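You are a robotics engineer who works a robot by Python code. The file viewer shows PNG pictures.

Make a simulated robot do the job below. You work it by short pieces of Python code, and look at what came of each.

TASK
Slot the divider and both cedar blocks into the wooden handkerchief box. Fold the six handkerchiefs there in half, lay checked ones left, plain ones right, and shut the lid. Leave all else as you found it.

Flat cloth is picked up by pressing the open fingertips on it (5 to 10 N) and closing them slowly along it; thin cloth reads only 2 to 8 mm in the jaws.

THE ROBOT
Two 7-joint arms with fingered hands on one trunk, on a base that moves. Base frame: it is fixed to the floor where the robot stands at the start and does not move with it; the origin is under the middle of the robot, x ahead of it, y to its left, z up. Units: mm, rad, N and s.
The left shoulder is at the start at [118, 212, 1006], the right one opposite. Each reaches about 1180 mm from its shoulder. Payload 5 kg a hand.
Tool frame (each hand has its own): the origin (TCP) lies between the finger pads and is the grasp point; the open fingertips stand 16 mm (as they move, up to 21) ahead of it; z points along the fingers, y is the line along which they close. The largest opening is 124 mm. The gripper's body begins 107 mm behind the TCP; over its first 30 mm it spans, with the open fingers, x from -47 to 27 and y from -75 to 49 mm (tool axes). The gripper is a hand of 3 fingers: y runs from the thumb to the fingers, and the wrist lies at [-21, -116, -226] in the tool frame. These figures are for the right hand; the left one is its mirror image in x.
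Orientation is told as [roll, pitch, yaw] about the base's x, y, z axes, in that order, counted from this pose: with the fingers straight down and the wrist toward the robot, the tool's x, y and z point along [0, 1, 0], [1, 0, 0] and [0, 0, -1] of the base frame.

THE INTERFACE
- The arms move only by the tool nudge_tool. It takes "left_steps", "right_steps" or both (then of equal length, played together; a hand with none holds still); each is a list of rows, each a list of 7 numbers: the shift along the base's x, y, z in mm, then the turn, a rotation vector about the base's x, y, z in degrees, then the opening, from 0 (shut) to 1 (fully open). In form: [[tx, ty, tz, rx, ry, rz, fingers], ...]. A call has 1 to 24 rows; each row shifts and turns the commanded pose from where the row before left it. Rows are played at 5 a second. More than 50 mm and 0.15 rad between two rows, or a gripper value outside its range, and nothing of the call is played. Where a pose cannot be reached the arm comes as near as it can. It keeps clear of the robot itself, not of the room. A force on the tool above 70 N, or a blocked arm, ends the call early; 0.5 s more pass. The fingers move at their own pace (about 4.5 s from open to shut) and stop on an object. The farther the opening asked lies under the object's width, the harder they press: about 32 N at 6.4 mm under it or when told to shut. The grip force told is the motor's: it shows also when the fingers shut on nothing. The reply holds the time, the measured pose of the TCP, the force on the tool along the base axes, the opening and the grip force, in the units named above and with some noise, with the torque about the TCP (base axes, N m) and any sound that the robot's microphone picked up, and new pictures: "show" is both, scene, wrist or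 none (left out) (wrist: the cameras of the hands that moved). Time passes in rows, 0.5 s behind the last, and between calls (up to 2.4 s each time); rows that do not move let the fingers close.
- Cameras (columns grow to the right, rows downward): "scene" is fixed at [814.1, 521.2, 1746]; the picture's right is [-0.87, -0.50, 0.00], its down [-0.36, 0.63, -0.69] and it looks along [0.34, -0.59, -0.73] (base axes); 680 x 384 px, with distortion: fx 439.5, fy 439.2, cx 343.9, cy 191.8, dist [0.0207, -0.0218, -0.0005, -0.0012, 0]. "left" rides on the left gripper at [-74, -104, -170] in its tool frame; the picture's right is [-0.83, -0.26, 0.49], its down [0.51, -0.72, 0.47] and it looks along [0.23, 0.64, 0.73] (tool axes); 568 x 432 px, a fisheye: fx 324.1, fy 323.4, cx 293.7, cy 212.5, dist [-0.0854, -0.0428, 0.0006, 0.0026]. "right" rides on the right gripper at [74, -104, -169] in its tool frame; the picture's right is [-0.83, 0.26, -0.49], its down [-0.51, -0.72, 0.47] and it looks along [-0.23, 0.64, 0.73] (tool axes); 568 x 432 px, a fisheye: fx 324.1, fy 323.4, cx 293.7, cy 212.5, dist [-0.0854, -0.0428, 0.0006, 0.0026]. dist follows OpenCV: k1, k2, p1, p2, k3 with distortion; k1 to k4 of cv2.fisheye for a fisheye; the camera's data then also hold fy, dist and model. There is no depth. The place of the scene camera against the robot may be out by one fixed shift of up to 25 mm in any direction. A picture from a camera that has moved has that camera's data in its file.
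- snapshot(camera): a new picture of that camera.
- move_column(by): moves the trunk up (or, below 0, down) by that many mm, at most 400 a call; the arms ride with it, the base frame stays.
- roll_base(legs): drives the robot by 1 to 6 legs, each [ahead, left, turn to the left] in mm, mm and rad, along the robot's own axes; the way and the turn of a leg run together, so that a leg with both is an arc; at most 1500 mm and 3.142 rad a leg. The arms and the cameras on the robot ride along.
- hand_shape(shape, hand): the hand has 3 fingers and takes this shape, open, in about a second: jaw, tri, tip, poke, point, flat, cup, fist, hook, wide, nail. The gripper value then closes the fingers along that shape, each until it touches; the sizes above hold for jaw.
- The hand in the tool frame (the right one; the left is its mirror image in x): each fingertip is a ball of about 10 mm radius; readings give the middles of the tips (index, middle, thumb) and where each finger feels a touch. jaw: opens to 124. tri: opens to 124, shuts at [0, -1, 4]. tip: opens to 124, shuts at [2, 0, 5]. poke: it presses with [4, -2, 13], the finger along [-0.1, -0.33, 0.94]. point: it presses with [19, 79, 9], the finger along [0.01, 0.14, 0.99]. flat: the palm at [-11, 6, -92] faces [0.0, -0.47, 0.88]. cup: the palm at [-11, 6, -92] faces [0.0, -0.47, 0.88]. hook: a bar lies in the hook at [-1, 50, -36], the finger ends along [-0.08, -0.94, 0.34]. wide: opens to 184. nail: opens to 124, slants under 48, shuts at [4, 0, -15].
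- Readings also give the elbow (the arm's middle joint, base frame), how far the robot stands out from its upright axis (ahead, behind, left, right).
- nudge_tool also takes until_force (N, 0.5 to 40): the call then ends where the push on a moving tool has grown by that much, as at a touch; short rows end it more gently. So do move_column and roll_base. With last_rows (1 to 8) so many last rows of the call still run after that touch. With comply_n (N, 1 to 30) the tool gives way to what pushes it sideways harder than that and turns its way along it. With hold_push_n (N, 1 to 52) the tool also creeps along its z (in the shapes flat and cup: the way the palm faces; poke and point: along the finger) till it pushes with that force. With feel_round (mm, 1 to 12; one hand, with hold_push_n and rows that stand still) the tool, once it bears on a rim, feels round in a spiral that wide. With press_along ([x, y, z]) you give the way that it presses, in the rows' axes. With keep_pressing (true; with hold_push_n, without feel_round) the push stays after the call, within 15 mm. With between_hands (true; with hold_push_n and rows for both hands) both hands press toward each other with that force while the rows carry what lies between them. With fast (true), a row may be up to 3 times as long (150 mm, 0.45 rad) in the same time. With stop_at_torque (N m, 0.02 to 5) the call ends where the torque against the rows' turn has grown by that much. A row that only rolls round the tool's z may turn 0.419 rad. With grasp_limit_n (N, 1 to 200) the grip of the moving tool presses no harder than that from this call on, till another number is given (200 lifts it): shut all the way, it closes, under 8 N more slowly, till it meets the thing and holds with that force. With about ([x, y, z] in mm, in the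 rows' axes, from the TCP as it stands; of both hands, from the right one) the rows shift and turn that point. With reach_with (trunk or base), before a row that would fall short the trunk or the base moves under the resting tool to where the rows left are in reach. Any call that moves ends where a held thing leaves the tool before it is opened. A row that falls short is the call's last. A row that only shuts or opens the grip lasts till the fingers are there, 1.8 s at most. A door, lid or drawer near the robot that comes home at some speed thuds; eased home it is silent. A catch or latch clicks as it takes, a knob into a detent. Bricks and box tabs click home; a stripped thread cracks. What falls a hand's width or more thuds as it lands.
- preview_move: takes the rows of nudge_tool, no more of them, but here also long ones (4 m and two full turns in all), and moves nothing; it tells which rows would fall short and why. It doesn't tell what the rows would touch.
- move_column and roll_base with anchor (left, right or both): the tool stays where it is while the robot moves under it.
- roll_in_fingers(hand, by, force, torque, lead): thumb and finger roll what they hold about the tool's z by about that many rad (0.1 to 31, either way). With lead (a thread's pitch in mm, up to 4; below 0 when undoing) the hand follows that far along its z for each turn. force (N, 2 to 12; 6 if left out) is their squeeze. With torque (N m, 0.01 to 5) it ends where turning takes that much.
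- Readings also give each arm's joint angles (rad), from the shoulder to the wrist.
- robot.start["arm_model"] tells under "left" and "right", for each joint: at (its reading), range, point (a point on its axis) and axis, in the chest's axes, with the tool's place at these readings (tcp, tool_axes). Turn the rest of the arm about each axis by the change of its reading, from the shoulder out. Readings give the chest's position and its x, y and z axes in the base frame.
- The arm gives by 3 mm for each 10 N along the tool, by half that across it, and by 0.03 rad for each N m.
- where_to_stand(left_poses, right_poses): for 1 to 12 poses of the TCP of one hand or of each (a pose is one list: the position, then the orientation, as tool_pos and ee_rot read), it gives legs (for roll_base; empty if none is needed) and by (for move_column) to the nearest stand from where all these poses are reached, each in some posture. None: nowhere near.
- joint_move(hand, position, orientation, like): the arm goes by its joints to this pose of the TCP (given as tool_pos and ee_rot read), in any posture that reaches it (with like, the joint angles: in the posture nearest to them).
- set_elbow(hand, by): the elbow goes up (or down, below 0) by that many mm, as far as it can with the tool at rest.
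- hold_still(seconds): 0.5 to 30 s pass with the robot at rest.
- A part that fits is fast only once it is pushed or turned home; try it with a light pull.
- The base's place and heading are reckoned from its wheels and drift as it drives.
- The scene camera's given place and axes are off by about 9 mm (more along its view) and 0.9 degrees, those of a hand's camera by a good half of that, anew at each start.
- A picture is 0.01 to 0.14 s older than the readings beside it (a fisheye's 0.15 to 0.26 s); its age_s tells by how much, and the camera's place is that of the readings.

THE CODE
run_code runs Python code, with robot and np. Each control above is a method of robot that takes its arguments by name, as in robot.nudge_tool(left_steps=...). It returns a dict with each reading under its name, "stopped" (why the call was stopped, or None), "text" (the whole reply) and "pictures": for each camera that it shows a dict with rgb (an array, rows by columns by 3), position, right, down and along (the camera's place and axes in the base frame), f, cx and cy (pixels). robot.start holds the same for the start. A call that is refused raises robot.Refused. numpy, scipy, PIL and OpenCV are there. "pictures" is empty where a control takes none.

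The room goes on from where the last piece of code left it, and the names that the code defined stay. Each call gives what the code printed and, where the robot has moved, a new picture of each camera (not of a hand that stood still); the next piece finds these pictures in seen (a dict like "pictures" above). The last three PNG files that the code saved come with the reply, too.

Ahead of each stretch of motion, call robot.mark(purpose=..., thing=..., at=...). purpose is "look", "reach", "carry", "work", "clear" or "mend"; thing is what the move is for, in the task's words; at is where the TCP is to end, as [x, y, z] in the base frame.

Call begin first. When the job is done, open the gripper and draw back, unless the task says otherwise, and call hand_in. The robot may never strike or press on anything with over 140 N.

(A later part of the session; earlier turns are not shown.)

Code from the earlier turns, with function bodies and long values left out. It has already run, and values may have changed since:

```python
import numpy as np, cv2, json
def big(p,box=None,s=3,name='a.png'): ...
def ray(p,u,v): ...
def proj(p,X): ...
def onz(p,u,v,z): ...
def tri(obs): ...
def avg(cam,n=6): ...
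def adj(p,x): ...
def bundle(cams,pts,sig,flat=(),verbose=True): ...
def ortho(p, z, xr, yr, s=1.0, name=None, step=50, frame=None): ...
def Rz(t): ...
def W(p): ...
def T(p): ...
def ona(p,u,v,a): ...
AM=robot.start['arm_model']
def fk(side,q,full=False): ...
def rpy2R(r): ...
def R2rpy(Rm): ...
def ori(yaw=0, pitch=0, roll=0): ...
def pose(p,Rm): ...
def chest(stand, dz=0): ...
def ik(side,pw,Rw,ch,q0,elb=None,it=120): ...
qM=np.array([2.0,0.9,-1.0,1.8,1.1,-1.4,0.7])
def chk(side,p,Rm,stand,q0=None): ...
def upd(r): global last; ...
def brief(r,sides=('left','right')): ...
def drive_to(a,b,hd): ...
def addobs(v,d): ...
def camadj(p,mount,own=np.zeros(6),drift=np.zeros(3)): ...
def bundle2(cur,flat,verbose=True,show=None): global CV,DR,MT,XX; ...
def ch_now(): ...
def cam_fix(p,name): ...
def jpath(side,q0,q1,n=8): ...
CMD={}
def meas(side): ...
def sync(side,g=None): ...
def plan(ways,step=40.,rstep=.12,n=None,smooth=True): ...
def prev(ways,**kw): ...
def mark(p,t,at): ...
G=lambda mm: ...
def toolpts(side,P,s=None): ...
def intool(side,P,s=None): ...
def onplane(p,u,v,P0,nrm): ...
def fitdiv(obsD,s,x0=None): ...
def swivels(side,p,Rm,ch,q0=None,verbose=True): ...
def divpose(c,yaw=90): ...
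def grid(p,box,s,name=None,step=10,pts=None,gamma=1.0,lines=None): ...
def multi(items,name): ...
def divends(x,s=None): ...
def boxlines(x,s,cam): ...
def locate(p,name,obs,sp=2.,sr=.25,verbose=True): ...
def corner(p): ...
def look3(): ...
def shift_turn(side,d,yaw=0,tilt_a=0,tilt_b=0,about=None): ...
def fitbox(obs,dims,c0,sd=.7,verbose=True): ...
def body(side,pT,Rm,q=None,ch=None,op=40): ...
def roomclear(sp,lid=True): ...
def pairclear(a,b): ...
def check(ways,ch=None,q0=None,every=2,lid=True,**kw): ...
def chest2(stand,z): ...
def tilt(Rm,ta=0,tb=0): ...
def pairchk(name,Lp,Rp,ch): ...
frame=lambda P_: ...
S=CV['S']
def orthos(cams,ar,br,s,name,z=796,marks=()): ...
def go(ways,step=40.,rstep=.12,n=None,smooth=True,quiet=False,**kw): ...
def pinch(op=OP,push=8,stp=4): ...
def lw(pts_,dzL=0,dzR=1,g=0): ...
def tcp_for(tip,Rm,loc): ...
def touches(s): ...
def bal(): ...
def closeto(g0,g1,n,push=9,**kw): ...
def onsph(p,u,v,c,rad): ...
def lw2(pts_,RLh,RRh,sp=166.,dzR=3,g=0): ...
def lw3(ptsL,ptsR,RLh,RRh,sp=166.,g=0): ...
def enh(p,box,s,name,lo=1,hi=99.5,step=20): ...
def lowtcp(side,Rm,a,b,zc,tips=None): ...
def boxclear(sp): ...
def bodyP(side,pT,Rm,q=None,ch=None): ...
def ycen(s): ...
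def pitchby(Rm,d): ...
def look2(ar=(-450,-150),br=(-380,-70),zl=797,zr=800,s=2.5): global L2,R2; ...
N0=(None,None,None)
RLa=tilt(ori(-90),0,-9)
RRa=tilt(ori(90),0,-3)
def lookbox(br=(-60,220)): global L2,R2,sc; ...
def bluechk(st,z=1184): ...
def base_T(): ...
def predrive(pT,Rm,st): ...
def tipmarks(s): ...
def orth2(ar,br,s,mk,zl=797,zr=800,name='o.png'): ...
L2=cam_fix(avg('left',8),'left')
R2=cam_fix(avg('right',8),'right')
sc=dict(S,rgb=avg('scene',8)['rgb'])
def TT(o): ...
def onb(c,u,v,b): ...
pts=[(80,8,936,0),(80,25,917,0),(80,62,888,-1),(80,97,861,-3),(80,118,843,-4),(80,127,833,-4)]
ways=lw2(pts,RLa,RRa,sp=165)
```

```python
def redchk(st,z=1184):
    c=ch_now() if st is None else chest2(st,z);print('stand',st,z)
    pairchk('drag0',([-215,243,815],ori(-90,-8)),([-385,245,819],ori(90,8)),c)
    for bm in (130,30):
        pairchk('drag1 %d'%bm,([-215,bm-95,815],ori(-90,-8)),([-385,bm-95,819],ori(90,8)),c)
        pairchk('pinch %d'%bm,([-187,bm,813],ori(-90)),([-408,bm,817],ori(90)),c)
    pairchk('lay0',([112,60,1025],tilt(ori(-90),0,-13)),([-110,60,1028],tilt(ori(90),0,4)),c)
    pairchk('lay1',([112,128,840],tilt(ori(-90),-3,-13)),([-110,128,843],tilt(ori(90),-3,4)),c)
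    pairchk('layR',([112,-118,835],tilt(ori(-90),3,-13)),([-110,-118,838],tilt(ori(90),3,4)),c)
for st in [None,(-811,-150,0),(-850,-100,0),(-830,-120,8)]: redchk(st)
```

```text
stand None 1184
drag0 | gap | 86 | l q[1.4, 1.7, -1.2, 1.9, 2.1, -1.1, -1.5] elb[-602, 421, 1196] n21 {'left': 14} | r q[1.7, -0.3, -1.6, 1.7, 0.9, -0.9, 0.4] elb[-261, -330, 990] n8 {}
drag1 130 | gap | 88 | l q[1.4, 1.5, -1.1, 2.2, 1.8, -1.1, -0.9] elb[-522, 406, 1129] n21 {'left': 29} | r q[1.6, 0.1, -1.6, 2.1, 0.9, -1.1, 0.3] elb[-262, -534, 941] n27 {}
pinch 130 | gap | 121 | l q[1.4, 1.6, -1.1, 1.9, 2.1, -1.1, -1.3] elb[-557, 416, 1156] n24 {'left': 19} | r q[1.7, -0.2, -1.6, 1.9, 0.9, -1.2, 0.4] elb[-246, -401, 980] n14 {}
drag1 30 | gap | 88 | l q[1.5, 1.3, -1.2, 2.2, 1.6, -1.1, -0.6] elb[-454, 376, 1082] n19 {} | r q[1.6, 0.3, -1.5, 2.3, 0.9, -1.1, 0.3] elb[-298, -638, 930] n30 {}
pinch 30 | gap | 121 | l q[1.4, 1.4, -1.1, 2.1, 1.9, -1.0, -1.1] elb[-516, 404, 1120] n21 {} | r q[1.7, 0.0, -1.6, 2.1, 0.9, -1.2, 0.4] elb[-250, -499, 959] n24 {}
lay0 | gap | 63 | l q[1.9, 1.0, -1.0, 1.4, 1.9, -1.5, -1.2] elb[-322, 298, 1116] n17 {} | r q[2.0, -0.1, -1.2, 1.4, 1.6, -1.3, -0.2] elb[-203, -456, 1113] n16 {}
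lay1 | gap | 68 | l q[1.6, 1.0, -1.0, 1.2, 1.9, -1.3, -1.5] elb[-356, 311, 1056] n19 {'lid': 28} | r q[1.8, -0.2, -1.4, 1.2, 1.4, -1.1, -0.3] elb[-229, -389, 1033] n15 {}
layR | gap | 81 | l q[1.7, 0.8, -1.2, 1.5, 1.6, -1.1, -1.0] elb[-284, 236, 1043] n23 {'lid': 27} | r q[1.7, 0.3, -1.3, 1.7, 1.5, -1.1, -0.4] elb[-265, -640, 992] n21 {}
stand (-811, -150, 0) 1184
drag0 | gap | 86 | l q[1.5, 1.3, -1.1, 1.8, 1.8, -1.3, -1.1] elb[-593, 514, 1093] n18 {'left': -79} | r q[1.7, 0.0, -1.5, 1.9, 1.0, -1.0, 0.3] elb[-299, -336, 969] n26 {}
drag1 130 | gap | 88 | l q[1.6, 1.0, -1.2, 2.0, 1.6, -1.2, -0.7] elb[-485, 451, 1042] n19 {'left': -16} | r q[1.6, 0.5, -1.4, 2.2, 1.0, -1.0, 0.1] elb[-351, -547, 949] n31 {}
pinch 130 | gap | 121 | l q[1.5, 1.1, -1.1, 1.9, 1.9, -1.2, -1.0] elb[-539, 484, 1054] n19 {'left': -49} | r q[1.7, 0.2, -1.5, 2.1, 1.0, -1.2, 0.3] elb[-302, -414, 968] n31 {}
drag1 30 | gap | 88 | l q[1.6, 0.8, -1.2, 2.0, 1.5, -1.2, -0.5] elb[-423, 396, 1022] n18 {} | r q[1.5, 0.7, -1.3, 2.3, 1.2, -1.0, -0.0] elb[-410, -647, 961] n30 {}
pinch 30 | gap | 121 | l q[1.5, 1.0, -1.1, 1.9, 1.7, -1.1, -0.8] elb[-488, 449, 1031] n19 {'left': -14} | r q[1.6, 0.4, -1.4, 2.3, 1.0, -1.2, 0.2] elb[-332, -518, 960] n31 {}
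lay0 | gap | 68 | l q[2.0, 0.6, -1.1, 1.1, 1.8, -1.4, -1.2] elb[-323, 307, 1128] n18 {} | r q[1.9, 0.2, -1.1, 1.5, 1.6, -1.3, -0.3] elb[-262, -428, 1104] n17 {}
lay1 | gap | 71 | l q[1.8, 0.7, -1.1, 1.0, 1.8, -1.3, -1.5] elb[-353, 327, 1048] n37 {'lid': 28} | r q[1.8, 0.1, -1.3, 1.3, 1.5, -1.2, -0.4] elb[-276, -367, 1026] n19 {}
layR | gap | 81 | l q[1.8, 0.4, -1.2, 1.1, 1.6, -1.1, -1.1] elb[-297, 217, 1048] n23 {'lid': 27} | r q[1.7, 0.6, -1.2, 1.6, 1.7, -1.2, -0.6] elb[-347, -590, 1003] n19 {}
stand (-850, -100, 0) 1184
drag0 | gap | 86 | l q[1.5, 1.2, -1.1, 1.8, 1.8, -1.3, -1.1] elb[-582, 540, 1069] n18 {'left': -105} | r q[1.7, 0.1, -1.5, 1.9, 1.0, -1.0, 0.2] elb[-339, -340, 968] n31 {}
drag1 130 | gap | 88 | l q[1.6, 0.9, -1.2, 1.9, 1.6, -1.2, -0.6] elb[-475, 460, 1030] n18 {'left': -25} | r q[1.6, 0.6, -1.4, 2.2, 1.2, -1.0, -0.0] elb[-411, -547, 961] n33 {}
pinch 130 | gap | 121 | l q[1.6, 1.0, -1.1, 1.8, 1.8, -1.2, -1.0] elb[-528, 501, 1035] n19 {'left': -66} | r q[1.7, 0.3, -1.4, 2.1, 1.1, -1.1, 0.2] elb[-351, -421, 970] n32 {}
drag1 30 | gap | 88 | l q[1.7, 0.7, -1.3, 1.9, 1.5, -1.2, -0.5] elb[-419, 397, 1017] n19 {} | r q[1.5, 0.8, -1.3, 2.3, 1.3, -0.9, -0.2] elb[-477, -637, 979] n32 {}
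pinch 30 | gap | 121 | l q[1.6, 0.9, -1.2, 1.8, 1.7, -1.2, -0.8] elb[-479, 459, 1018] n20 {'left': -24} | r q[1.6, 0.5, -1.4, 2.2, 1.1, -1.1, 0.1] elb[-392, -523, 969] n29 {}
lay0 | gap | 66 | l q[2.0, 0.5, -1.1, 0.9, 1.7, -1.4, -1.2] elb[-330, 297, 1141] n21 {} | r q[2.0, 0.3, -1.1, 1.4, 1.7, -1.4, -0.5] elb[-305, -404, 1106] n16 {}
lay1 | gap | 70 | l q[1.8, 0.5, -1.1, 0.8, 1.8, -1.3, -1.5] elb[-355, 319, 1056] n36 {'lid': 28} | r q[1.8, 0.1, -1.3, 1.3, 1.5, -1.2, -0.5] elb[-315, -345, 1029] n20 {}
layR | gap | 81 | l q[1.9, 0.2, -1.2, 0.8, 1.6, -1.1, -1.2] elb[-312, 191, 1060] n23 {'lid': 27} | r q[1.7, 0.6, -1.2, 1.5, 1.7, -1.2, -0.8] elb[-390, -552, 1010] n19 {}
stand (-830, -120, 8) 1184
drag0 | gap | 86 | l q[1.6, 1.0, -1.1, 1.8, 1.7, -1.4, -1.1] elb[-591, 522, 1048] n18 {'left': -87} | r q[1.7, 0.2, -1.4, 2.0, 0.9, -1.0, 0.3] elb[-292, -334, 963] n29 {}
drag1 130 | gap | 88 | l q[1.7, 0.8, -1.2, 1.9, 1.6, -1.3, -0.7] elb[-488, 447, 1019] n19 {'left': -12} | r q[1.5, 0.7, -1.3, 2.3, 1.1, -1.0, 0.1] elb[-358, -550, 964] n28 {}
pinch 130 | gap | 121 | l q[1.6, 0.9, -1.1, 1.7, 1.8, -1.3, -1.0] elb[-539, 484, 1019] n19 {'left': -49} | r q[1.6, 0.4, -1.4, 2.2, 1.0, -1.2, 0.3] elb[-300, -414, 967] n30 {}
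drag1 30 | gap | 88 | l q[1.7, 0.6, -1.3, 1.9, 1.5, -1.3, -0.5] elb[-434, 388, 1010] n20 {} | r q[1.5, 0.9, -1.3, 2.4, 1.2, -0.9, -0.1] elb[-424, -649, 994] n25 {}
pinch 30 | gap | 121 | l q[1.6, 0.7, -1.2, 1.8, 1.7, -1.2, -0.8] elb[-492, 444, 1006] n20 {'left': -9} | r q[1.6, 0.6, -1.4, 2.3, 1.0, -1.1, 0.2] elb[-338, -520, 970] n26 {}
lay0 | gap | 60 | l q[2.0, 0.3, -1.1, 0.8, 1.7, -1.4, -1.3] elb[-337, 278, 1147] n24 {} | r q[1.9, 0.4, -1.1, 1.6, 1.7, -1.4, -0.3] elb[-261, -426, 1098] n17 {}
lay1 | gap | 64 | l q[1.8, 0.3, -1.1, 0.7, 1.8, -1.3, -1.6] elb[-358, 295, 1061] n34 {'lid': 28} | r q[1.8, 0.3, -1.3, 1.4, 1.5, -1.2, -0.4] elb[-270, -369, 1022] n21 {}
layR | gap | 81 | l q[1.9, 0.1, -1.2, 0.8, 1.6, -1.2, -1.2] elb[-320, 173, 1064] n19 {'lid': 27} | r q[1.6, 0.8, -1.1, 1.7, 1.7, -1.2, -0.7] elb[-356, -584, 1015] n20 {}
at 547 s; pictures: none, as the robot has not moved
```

```python
print(np.round(AM['left']['range'],2).tolist())
for st in [None,(-811,-228,0)]:
    c=ch_now() if st is None else chest2(st,1184);print('stand',st,'shoulder',T(fk('left',qM,True)[2][1]@c[0].T+c[1]).round())
    for p,R_ in [([-300,226,812],ori(0)),([-300,0,812],ori(0)),([-300,-220,812],ori(0))]:
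        sw=swivels('left',p,R_,c,verbose=False);print(p)
        for q,Pj in sw[::4]: print('   ',q.round(2).tolist(),'elb',Pj[3].round())
```

```text
[[-1.15, 2.97], [-0.4, 2.57], [-2.57, 2.57], [0.03, 2.51], [-2.86, 2.86], [-2.01, 2.01], [-3.0, 3.0]]
stand None shoulder [-641.  -56. 1173.]
[-300, 226, 812]
    [2.87, 2.41, -2.28, 2.4, 0.97, -1.23, 0.21] elb [-841.  303.  926.]
    [2.34, 2.16, -2.07, 2.4, 0.95, -0.85, 0.51] elb [-833.  378. 1106.]
    [1.77, 2.06, -1.73, 2.4, 0.81, -0.6, 0.83] elb [-783.  398. 1235.]
    [1.26, 2.06, -1.4, 2.4, 0.53, -0.44, 1.22] elb [-721.  392. 1324.]
    [0.87, 2.11, -1.16, 2.4, 0.13, -0.37, 1.73] elb [-659.  373. 1386.]
    [0.57, 2.21, -1.0, 2.4, -0.33, -0.39, 2.28] elb [-590.  344. 1433.]
    [0.24, 2.36, -0.88, 2.4, -0.74, -0.54, 2.83] elb [-491.  287. 1472.]
[-300, 0, 812]
[-300, -220, 812]
stand (-811, -228, 0) shoulder [-733.  -16. 1173.]
[-300, 226, 812]
    [2.85, 1.89, -2.52, 2.32, 0.87, -0.99, 0.66] elb [-812.  444. 1065.]
    [2.27, 1.76, -2.06, 2.32, 0.84, -0.84, 0.83] elb [-788.  460. 1149.]
    [1.68, 1.74, -1.53, 2.32, 0.8, -0.76, 0.94] elb [-771.  461. 1193.]
    [1.09, 1.77, -1.01, 2.32, 0.74, -0.68, 1.06] elb [-749.  459. 1239.]
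    [0.56, 1.91, -0.6, 2.32, 0.58, -0.55, 1.35] elb [-703.  442. 1314.]
    [0.26, 2.13, -0.46, 2.32, 0.19, -0.44, 1.9] elb [-631.  397. 1395.]
    [0.09, 2.35, -0.46, 2.32, -0.26, -0.45, 2.5] elb [-558.  336. 1448.]
[-300, 0, 812]
[-300, -220, 812]
    [2.65, 0.19, -2.47, 2.43, 0.72, -1.13, 2.5] elb [-308.   54. 1385.]
    [2.28, 0.51, -2.11, 2.43, 0.69, -1.46, 2.1] elb [-301.  189. 1219.]
    [1.82, 0.64, -1.66, 2.43, 0.56, -1.72, 1.75] elb [-347.  239. 1046.]
    [1.36, 0.58, -1.21, 2.43, 0.36, -1.9, 1.38] elb [-424.  220.  891.]
at 547 s; pictures: none, as the robot has not moved
```

```python
c=ch_now()
for p,R_ in [([-300,226,812],ori(0)),([-300,0,812],ori(0)),([-300,-200,812],ori(0)),([-300,226,812],ori(0,0,15)),([-300,226,812],ori(0,0,-15))]:
    sw=swivels('right',p,R_,c,verbose=False);print(p)
    for q,Pj in sw[::4]: print('   ',q.round(2).tolist(),'elb',Pj[3].round(),'wr',Pj[5].round())
ways={'right':[([-240,150,945],ori(45),1),([-300,226,860],ori(0),1),([-300,226,815],ori(0),1),([-300,-200,815],ori(0),1)]}
prev(ways,step=40)
check(ways,step=40,every=3)
```

```text
[-300, 226, 812]
[-300, 0, 812]
    [2.53, -0.37, -2.07, 2.04, 1.13, -1.29, 2.45] elb [-255. -314. 1329.] wr [-416.  -21. 1038.]
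    [2.07, -0.18, -1.85, 2.04, 0.86, -1.73, 2.17] elb [-207. -399. 1137.] wr [-416.  -21. 1038.]
[-300, -200, 812]
    [2.83, -0.29, -2.39, 2.42, 0.85, -0.99, 2.85] elb [-306. -350. 1447.] wr [-416. -221. 1038.]
    [2.45, 0.05, -2.19, 2.42, 0.84, -1.41, 2.46] elb [-219. -514. 1306.] wr [-416. -221. 1038.]
    [2.01, 0.27, -1.88, 2.42, 0.68, -1.77, 2.09] elb [-223. -614. 1108.] wr [-416. -221. 1037.]
[-300, 226, 812]
[-300, 226, 812]
32 rows; right hand would fall short: row 5, 6, 7, 8, 9, 10, 11, 12 (row 5: the arm would meet the other arm; short by 14.0 mm and 0.07 rad; another posture of the arm reaches the last pose; with reach_with the robot looks for a place from which the rows are in reach)
right fingertips at the last pose, as now bent (base frame): [[1022.0, -68.0, 809.0], [1017.0, -92.0, 810.0], [971.0, -68.0, 811.0]]
0 (73, 14, 7) l e0 elb[-376, 337, 1104] {} | r e0 elb[-200, -445, 1157] {}
3 (71, 15, 7) l e0 elb[-376, 337, 1104] {} | r e0 elb[-202, -428, 1185] {}
6 (43, 18, 11) l e0 elb[-376, 337, 1104] {} | r e0 elb[-210, -379, 1193] {}
9 (-31, 18, 11) l e0 elb[-376, 337, 1104] {} | r e172 elb[-303, -323, 919] {}
12 (-59, 18, 10) l e0 elb[-376, 337, 1104] {} | r e302 elb[-364, -318, 848] {'table': (-12, 17)}
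15 (-23, 18, 10) l e0 elb[-376, 337, 1104] {} | r e508 elb[-228, -330, 1246] {}
18 (-20, 18, 10) l e0 elb[-376, 337, 1104] {} | r e255 elb[-251, -326, 1018] {}
21 (4, 18, 10) l e0 elb[-376, 337, 1104] {} | r e173 elb[-507, -305, 760] {'table': (-100, 17)}
24 (46, 19, 10) l e0 elb[-376, 337, 1104] {} | r e0 elb[-259, -347, 983] {}
27 (96, 19, 10) l e0 elb[-376, 337, 1104] {} | r e0 elb[-234, -443, 996] {}
30 (178, 19, 11) l e0 elb[-376, 337, 1104] {} | r e0 elb[-241, -578, 1005] {}
31 (213, 19, 11) l e0 elb[-376, 337, 1104] {} | r e0 elb[-254, -633, 1013] {}
at 547 s; pictures: scene
```

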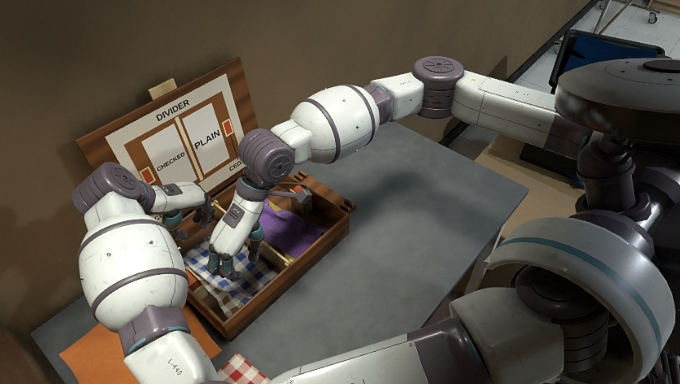

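```python
def maxb(side,p,R_,c):
    sw=swivels(side,p,R_,c,verbose=False)
    if not sw: return None
    E=np.array([Pj[3] for q,Pj in sw]);return E[np.argmax(E[:,1])].round().tolist(),len(sw)
for st in [None,(-790,-260,-5),(-811,-228,0)]:
    c=ch_now() if st is None else chest2(st,1184);print(st)
    for b in (205,100,0,-100,-200):
        print('  ',b,maxb('left',[-215,b,817],ori(-90,15),c),maxb('left',[-187,b,813],ori(-90),c))
c=ch_now()
RLt=ori(-90,15);RRt=ori(90,-10)
ways={'left':[([-100,150,950],tilt(ori(-90,6),0,-4),G(10)),([-218,203,870],RLt,G(10)),([-218,203,818],RLt,G(10)),([-218,-150,818],RLt,G(10))],
      'right':[([-275,150,950],ori(90,-5),G(10)),([-388,208,872],RRt,G(10)),([-388,208,820],RRt,G(10)),([-388,-145,820],RRt,G(10))]}
check(ways,step=40,every=2);prev(ways,step=40)
```

```text
None
   205 ([-605.0, 422.0, 1162.0], 17) ([-581.0, 419.0, 1157.0], 21)
   100 ([-584.0, 420.0, 1151.0], 19) ([-547.0, 413.0, 1147.0], 23)
   0 ([-542.0, 411.0, 1134.0], 25) ([-495.0, 398.0, 1129.0], 21)
   -100 ([-481.0, 391.0, 1107.0], 23) ([-422.0, 367.0, 1120.0], 20)
   -200 ([-401.0, 351.0, 1094.0], 24) ([-352.0, 315.0, 1081.0], 20)
(-790, -260, -5)
   205 ([-610.0, 416.0, 1151.0], 24) ([-585.0, 411.0, 1148.0], 22)
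   100 ([-592.0, 412.0, 1139.0], 23) ([-554.0, 402.0, 1142.0], 21)
   0 ([-551.0, 400.0, 1129.0], 22) ([-507.0, 384.0, 1129.0], 21)
   -100 ([-497.0, 377.0, 1107.0], 23) ([-445.0, 351.0, 1116.0], 20)
   -200 ([-430.0, 336.0, 1088.0], 24) ([-377.0, 299.0, 1107.0], 21)
(-811, -228, 0)
   205 ([-612.0, 446.0, 1134.0], 20) ([-580.0, 438.0, 1142.0], 19)
   100 ([-586.0, 438.0, 1126.0], 20) ([-548.0, 423.0, 1121.0], 19)
   0 ([-542.0, 420.0, 1115.0], 22) ([-499.0, 398.0, 1112.0], 19)
   -100 ([-485.0, 389.0, 1106.0], 22) ([-439.0, 357.0, 1106.0], 20)
   -200 ([-427.0, 340.0, 1073.0], 22) ([-378.0, 299.0, 1104.0], 21)
0 (79, 11, 7) l e0 elb[-397, 351, 1107] {} | r e0 elb[-201, -439, 1150] {}
2 (82, 11, 7) l e0 elb[-438, 375, 1116] {} | r e0 elb[-202, -427, 1159] {}
4 (84, 11, 7) l e0 elb[-479, 393, 1130] {} | r e0 elb[-204, -409, 1167] {}
6 (85, 11, 7) l e0 elb[-520, 407, 1148] {'left': (28, 17)} | r e0 elb[-208, -386, 1174] {}
8 (87, 11, 7) l e0 elb[-569, 418, 1175] {'left': (17, 17)} | r e0 elb[-216, -351, 1178] {}
10 (89, 11, 7) l e0 elb[-607, 422, 1200] {'left': (13, 17)} | r e0 elb[-229, -312, 1170] {}
12 (92, 11, 7) l e0 elb[-613, 422, 1202] {'left': (13, 17)} | r e60 elb[-234, -311, 1105] {}
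14 (92, 11, 7) l e0 elb[-598, 421, 1188] {'left': (14, 17)} | r e50 elb[-299, -306, 936] {}
16 (92, 11, 7) l e0 elb[-597, 421, 1187] {'left': (14, 17)} | r e11 elb[-253, -310, 1030] {}
18 (92, 11, 7) l e0 elb[-594, 421, 1184] {'left': (14, 17)} | r e0 elb[-246, -328, 1030] {}
20 (92, 11, 7) l e0 elb[-585, 420, 1177] {'left': (15, 17)} | r e0 elb[-235, -369, 1027] {}
22 (92, 11, 7) l e0 elb[-568, 418, 1162] {'left': (17, 17)} | r e0 elb[-225, -426, 1025] {}
24 (92, 11, 7) l e0 elb[-537, 410, 1136] {'left': (25, 17)} | r e0 elb[-223, -500, 1025] {}
26 (92, 11, 7) l e0 elb[-486, 392, 1098] {} | r e0 elb[-236, -593, 1030] {}
27 (92, 11, 7) l e0 elb[-453, 374, 1076] {} | r e0 elb[-251, -647, 1035] {}
28 rows; every row is in reach
left fingertips at the last pose, as now bent (base frame): [[1075.0, -60.0, 819.0], [1098.0, -65.0, 819.0], [1091.0, -15.0, 808.0]]
right fingertips at the last pose, as now bent (base frame): [[916.0, 22.0, 811.0], [939.0, 17.0, 811.0], [915.0, -28.0, 820.0]]
at 547 s; pictures: scene
```

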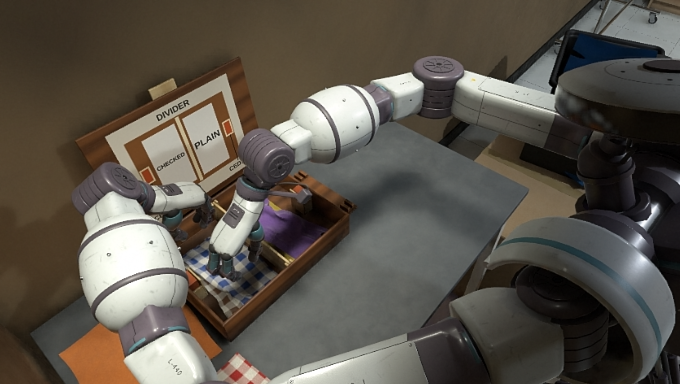

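```python
orthos([R2,sc],(-470,-130),(170,510),2.0,'o.png',z=799)
RRt=ori(90,8)
ways={'right':[([-215,170,945],ori(90,3),G(8)),([-298,240,860],RRt,G(8)),([-298,243,823],RRt,G(8))]}
check(ways,step=[35,30,10],every=2);prev(ways,step=[35,30,10])
w2={'right':ways['right']+[([-308,-95,819],RRt,G(8))]};prev(w2,step=30)
pairchk('pinch',([-196,0,813],tilt(ori(-90),0,-8)),([-421,0,817],ori(90)),ch_now())
```

```text
0 (63, 14, 7) l e0 elb[-376, 337, 1104] {} | r e0 elb[-202, -433, 1145] {}
2 (46, 15, 7) l e0 elb[-376, 337, 1104] {} | r e0 elb[-205, -411, 1143] {}
4 (35, 15, 7) l e0 elb[-376, 337, 1104] {} | r e0 elb[-209, -387, 1136] {}
6 (59, 16, 7) l e0 elb[-376, 337, 1104] {} | r e0 elb[-218, -358, 1113] {}
8 (84, 16, 7) l e0 elb[-376, 337, 1104] {} | r e0 elb[-226, -346, 1086] {}
10 (99, 16, 8) l e0 elb[-376, 337, 1104] {} | r e0 elb[-229, -343, 1074] {}
12 (106, 15, 10) l e0 elb[-376, 337, 1104] {} | r e0 elb[-231, -342, 1066] {}
13 rows; every row is in reach
right fingertips at the last pose, as now bent (base frame): [[1076.0, 388.0, 821.0], [1100.0, 383.0, 821.0], [1076.0, 337.0, 815.0]]
26 rows; every row is in reach
right fingertips at the last pose, as now bent (base frame): [[1004.0, 58.0, 817.0], [1027.0, 54.0, 817.0], [1003.0, 8.0, 811.0]]
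pinch | gap | 102 | l q[1.4, 1.5, -1.1, 2.2, 1.8, -0.9, -1.0] elb[-527, 408, 1129] n23 {'left': 27} | r q[1.6, 0.1, -1.6, 2.2, 0.9, -1.2, 0.4] elb[-256, -525, 951] n25 {}
at 547 s; pictures: scene, o.png
```

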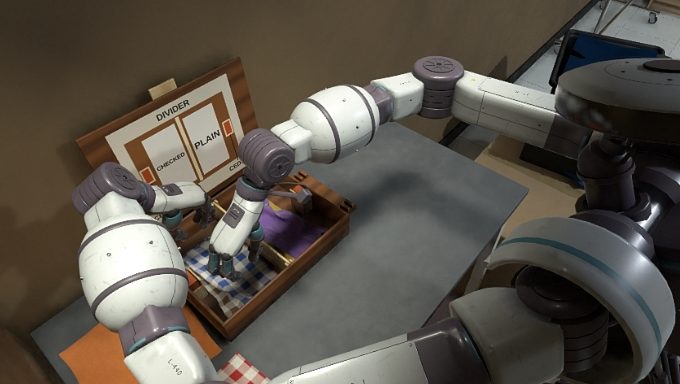

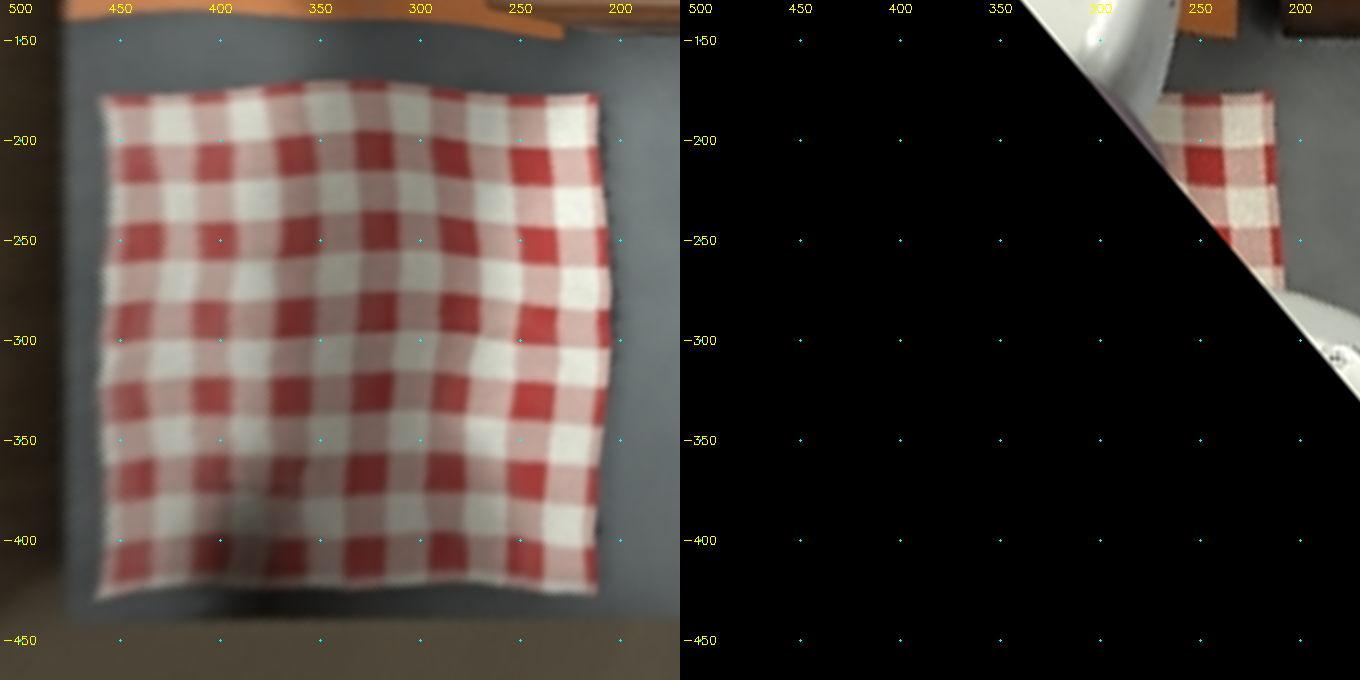

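```python
mark('reach','red checked handkerchief',[-295,251,819])
ways={'right':[([-215,170,940],ori(90,3),G(8)),([-295,248,860],RRt,G(8)),([-295,251,823],RRt,G(8))]}
r=go(ways,step=[35,30,10],quiet=True)
r=go({'right':[N0]},n=[5],hold_push_n=7,press_along=[0,0,-1],grasp_limit_n=200);bal()
mark('work','red checked handkerchief',[-303,-85,819])
pR=T(CMD['right'][0])
r=go({'right':[(pR+[-3,-110,0],None,None)]},step=11,hold_push_n=7,press_along=[0,0,-1]);bal()
R2=cam_fix(avg('right',8),'right');L2=cam_fix(avg('left',8),'left');sc=dict(S,rgb=avg('scene',6)['rgb'])
orthos([R2,sc],(-470,-130),(60,400),2.0,'o.png',z=799)
```

```text
t 551.7 stopped: None
  r T [-295.1  249.3  820.2] rpy [-0.2 -8.  90.1] F [ 0.  -1.3  9.1] open 6.4 grip 0.0 elb [-247. -338. 1019.] q [1.77, -0.3, -1.61, 1.49, 1.1, -0.84, 0.18]
   | left_mean force: [0.11, 0.33, 0.56]
   | right_mean force: [0.23, -0.99, 4.94]
   | right_touch: [-, -, [4.9, -19.1, 15.9]]
   | right joints allow a turn about the tool's z of: [0.873, -0.698]
left F [ 0.2 -0.3 -0.6] load centre y nan [False, False, False] open 29.2  [[-8.4, 24.3, 4.8], [16.1, 24.1, 5.4], [0.5, -25.4, 3.2]]
right F [-0.1 -0.  -9.2] load centre y -25 [False, False, True] open 6.4  [[9.3, 13.2, 4.7], [-15.4, 13.5, 5.4], [-0.9, -14.0, 3.8]]
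t 554.4 stopped: None
  r T [-297.9  140.4  820.6] rpy [-0.2 -8.2 90. ] F [0.6 4.  8.2] open 6.7 grip 0.1 elb [-231. -447. 1005.] q [1.76, -0.07, -1.59, 1.78, 1.05, -0.87, 0.23]
   | right_touch: [-, -, [4.4, -20.7, 17.1]]
   | right joints allow a turn about the tool's z of: [1.92, -1.571]
left F [ 0.1 -0.5 -0.7] load centre y nan [False, False, False] open 29.2  [[-8.4, 24.3, 4.8], [16.1, 24.1, 5.4], [0.5, -25.4, 3.2]]
right F [-0.6  5.1 -7.5] load centre y -30 [False, False, True] open 6.7  [[9.3, 13.2, 4.7], [-15.4, 13.5, 5.4], [0.0, -16.1, 3.8]]
at 554 s; pictures: scene, right, o.png
```

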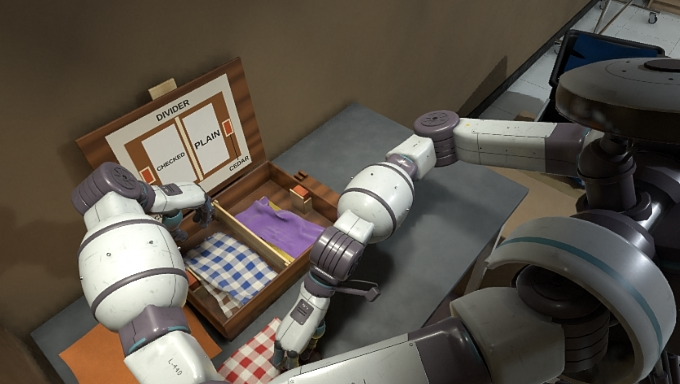

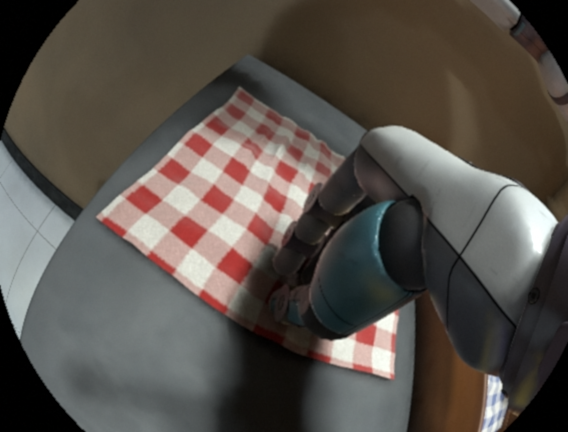

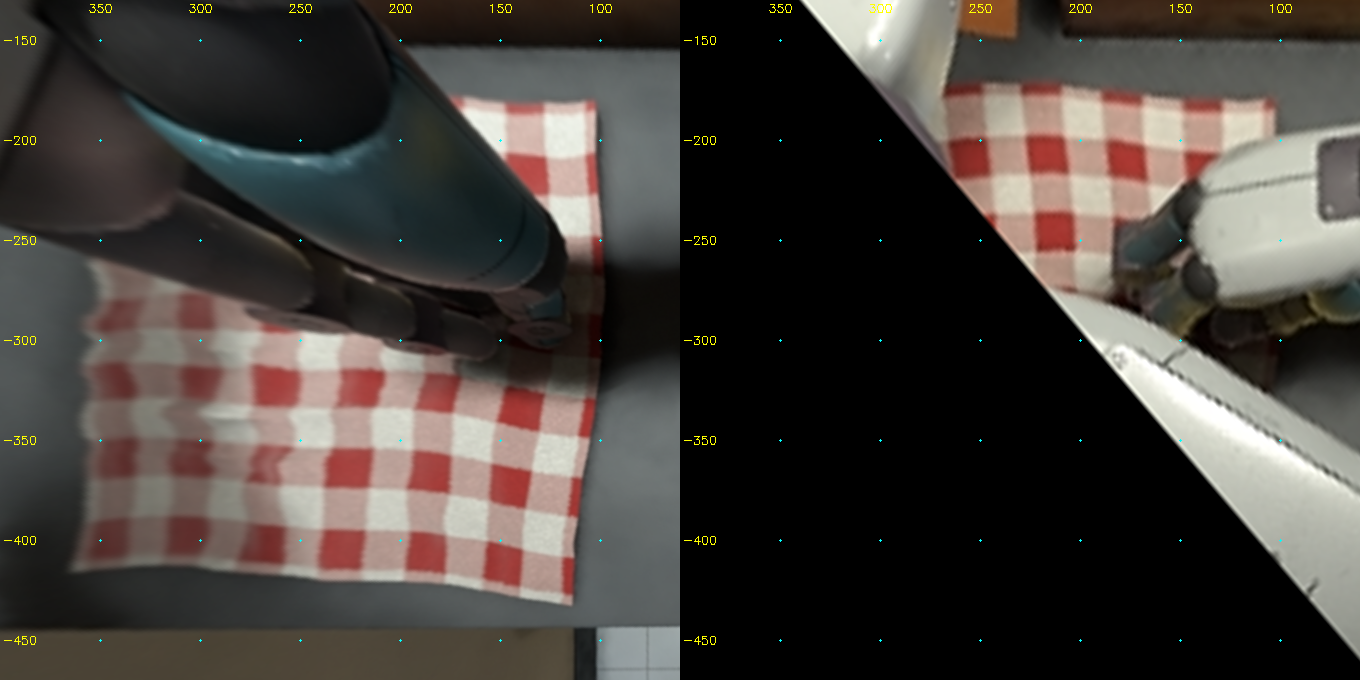

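```python
pR=T(CMD['right'][0])
r=go({'right':[(pR+[-12,-205,0],None,None)]},step=11,hold_push_n=7,press_along=[0,0,-1]);bal()
R2=cam_fix(avg('right',8),'right');sc=dict(S,rgb=avg('scene',6)['rgb'])
orthos([R2,sc],(-470,-130),(-150,190),2.0,'o.png',z=799)
```

```text
t 558.7 stopped: None
  r T [-308.9  -64.5  819.9] rpy [-0.2 -8.3 90. ] F [0.7 2.8 7. ] open 8.6 grip 0.2 elb [-267. -653. 1003.] q [1.74, 0.37, -1.57, 2.17, 1.08, -0.87, 0.16]
   | right_touch: [-, -, [4.2, -19.4, 16.7]]
   | right joints allow a turn about the tool's z of: [1.571, -3.491]
left F [ 0.1 -0.3 -0.7] load centre y nan [False, False, False] open 29.2  [[-8.4, 24.3, 4.8], [16.1, 24.1, 5.4], [0.5, -25.4, 3.2]]
right F [-0.7  3.8 -6.5] load centre y -24 [False, False, True] open 8.6  [[9.3, 13.2, 4.7], [-15.4, 13.5, 5.4], [-0.1, -16.1, 3.5]]
at 559 s; pictures: scene, right, o.png
```

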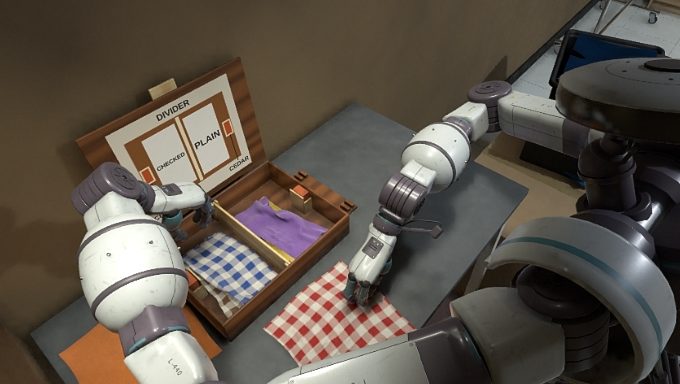

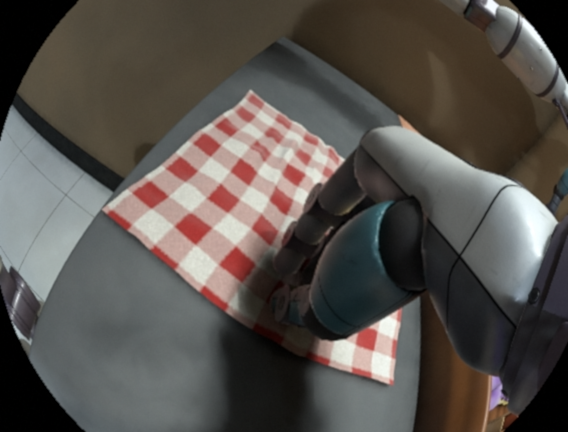

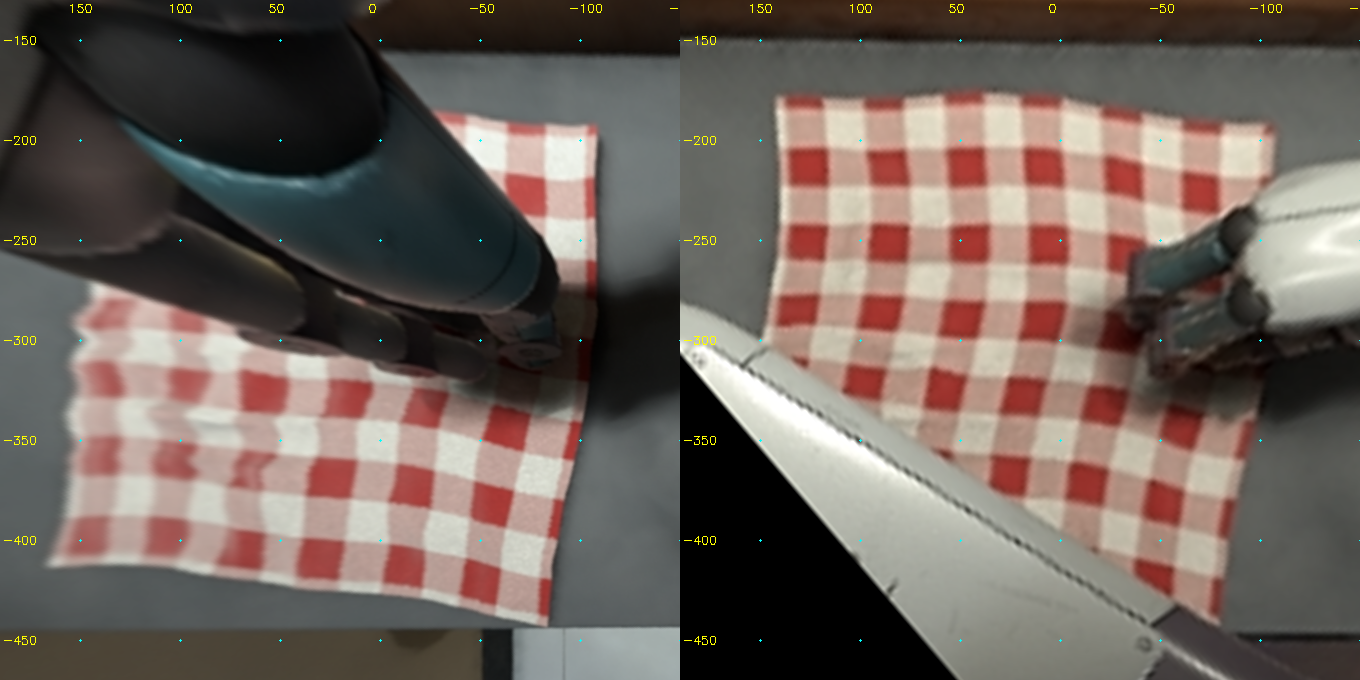

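```python
RL0=tilt(ori(-93,.6),0,-5);RR0=ori(84,.2)
pR=T(CMD['right'][0])
ways={'left':[([0,95,945],tilt(ori(-90),0,-8),G(32)),([-170,25,925],RL0,G(32)),([-193,7,835],RL0,G(32))],
      'right':[(pR+[0,2,25],RRt,G(32)),([-392,25,865],RR0,G(32)),([-402,34,838],RR0,G(32))]}
check(ways,step=[30,35,22],every=2);prev(ways,step=[30,35,22])
print(boxclear(body('left',[-193,7,813],RL0,op=32)))
```

```text
0 (274, 19, 7) l e0 elb[-390, 347, 1106] {} | r e0 elb[-264, -651, 1007] {}
2 (264, 1, 7) l e0 elb[-421, 365, 1112] {} | r e0 elb[-260, -649, 1016] {}
4 (207, 1, 7) l e0 elb[-461, 385, 1124] {} | r e0 elb[-245, -612, 1020] {}
6 (160, 2, 8) l e0 elb[-500, 401, 1139] {'left': (34, 17)} | r e0 elb[-231, -548, 1019] {}
8 (139, 2, 8) l e0 elb[-518, 406, 1146] {'left': (29, 17)} | r e0 elb[-225, -501, 1022] {}
10 (123, 11, 7) l e0 elb[-523, 408, 1145] {'left': (27, 17)} | r e0 elb[-226, -494, 1018] {}
12 (99, 11, 7) l e0 elb[-522, 407, 1138] {'left': (28, 17)} | r e0 elb[-229, -491, 1010] {}
13 (91, 11, 7) l e0 elb[-519, 406, 1132] {'left': (29, 17)} | r e0 elb[-231, -492, 1004] {}
14 rows; every row is in reach
left fingertips at the last pose, as now bent (base frame): [[1128.0, 90.0, 829.0], [1151.0, 85.0, 831.0], [1147.0, 136.0, 831.0]]
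right fingertips at the last pose, as now bent (base frame): [[936.0, 191.0, 832.0], [959.0, 184.0, 832.0], [936.0, 161.0, 834.0]]
{}
at 559 s; pictures: scene
```

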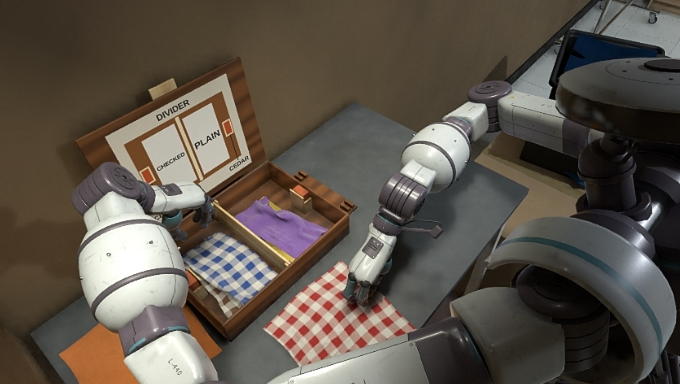

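```python
mark('reach','red checked handkerchief',[-193,7,835])
r=go(ways,step=[30,35,22])
look2((-470,-130),(-150,190))
mk=tipmarks('left')+tipmarks('right')
print(np.round(mk))
orth2((-470,-130),(-150,190),2.5,mk)
```

```text
t 562.6 stopped: None
  l T [-192.2    7.1  835. ] rpy [  4.9  -0.3 -92.9] F [0.  0.5 0.4] open 31.1 grip 0.1 elb [-519.  406. 1130.] q [1.46, 1.45, -1.13, 2.14, 1.9, -0.97, -1.06]
  r T [-401.2   32.6  836.9] rpy [ 0.  -0.4 83.9] F [ 0.6 -0.2  0.8] open 32.0 grip 0.0 elb [-231. -495. 1002.] q [1.76, 0.03, -1.61, 2.16, 0.88, -1.18, 0.6]
   | left joints allow a turn about the tool's z of: [2.618, -1.396]
   | right joints allow a turn about the tool's z of: [1.745, -2.094]
[[-204.  -18.  818.]
 [-179.  -20.  820.]
 [-193.   38.  819.]
 [-410.   60.  821.]
 [-385.   58.  821.]
 [-409.    2.  821.]]
at 563 s; pictures: scene, right, left, m.png, o.png
```

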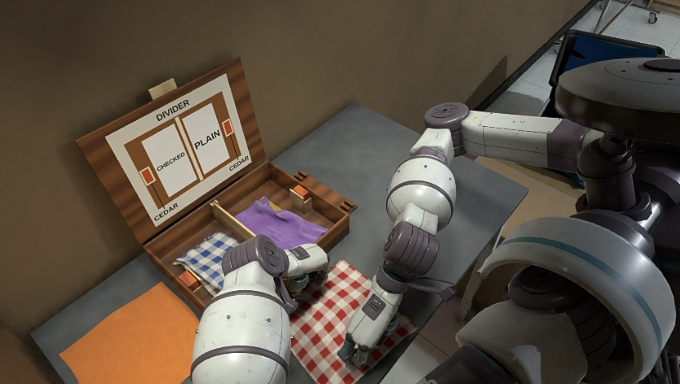

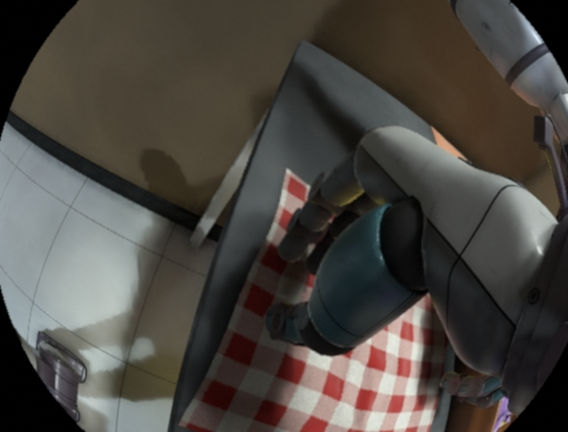

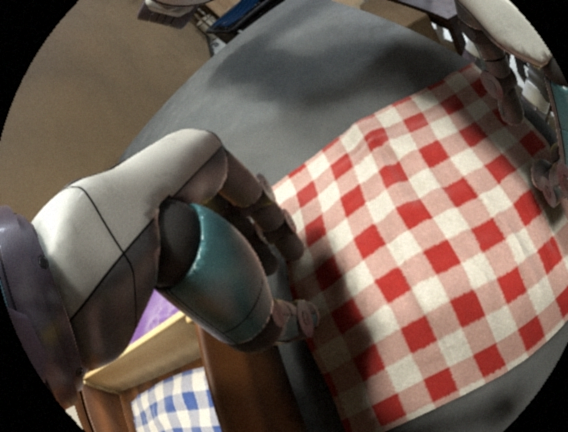

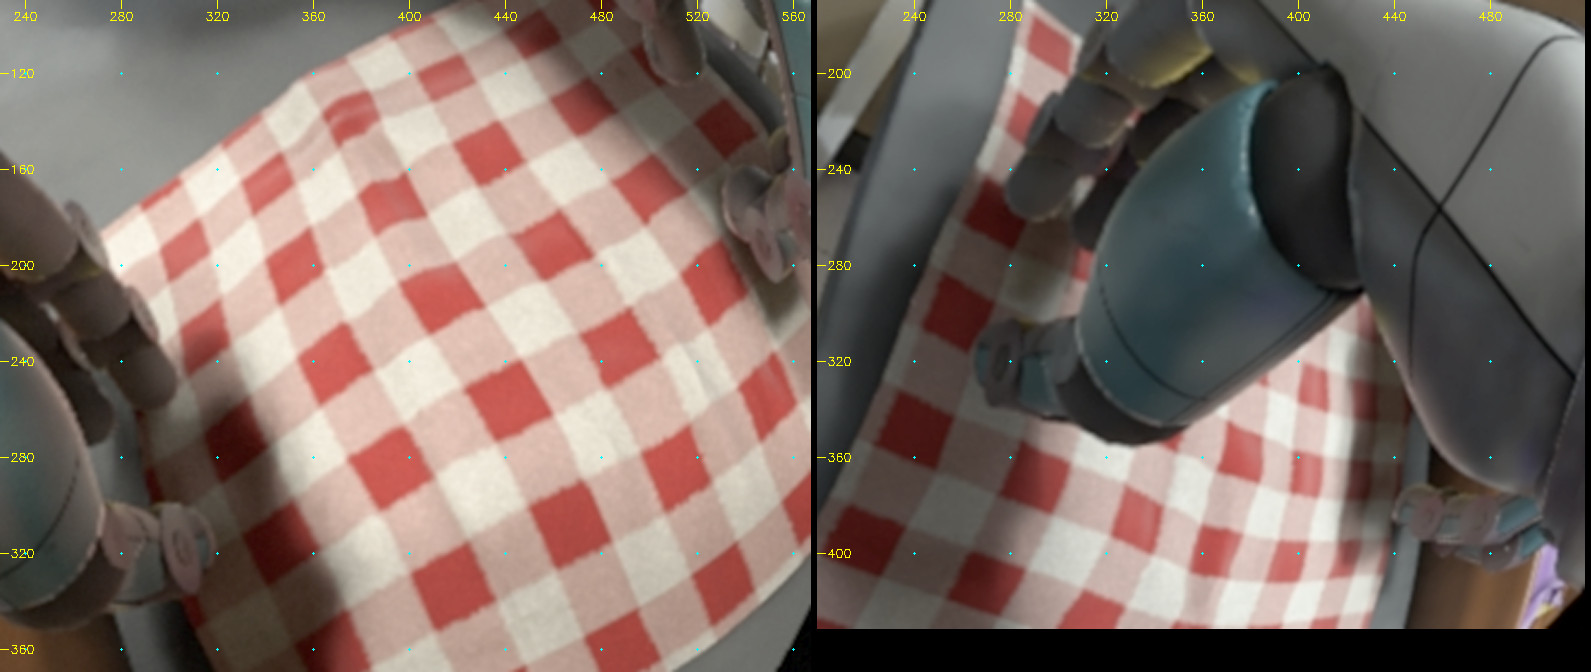

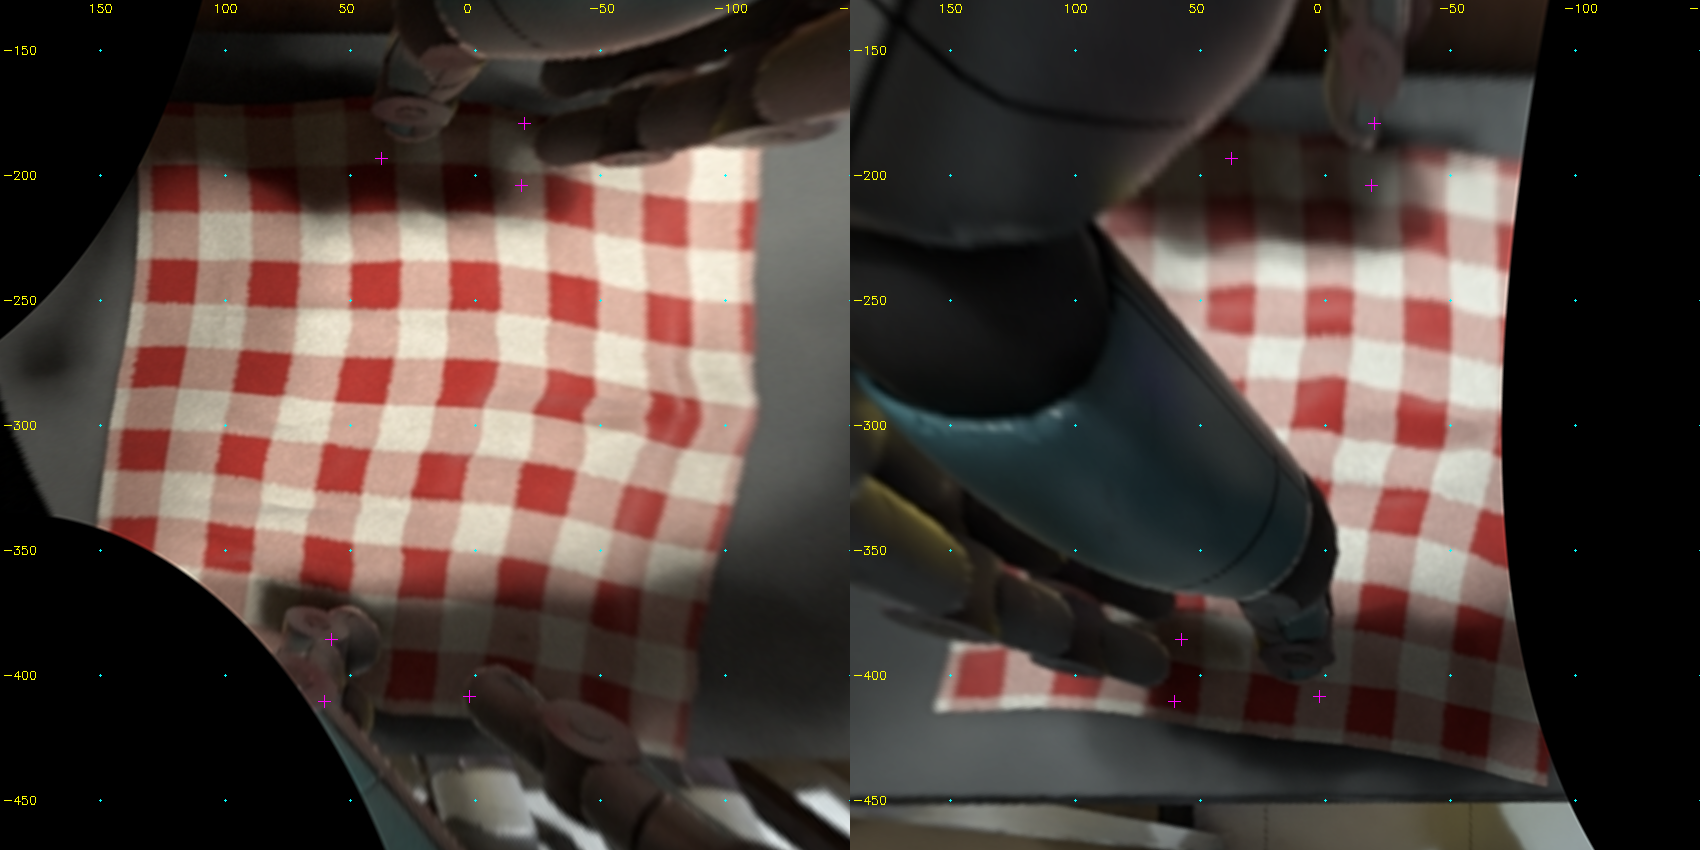

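```python
mark('reach','red checked handkerchief',[-193,8,813])
r=go({'left':[([-192,8,816],None,None)],'right':[([-402,35,819],None,None)]},step=10,quiet=True)
r=go({'left':[N0],'right':[N0]},n=4,hold_push_n=5)
bal()
look2((-470,-130),(-150,190))
mk=tipmarks('left')+tipmarks('right')
orth2((-470,-130),(-150,190),2.5,mk)
```

```text
Traceback (most recent call last):
  File "code238", line 3, in <module>
    r=go({'left':[N0],'right':[N0]},n=4,hold_push_n=5)
  File "code59", line 3, in go
    rows,ends=plan(ways,step,rstep,n,smooth);N=len(next(iter(rows.values())));k=int(np.ceil(N/24));cut=np.linspace(0,N,k+1).round().astype(int)
              ~~~~^^^^^^^^^^^^^^^^^^^^^^^^^^
  File "code16", line 23, in plan
    ns.append(int(np.ceil(m-1e-6)) if (n is None or n[k] is None) else max(n[k],int(np.ceil(m-1e-6)) if n[k]<0 else 1))
                                                    ~^^^
TypeError: 'int' object is not subscriptable
at 563 s; pictures: scene, right, left
```

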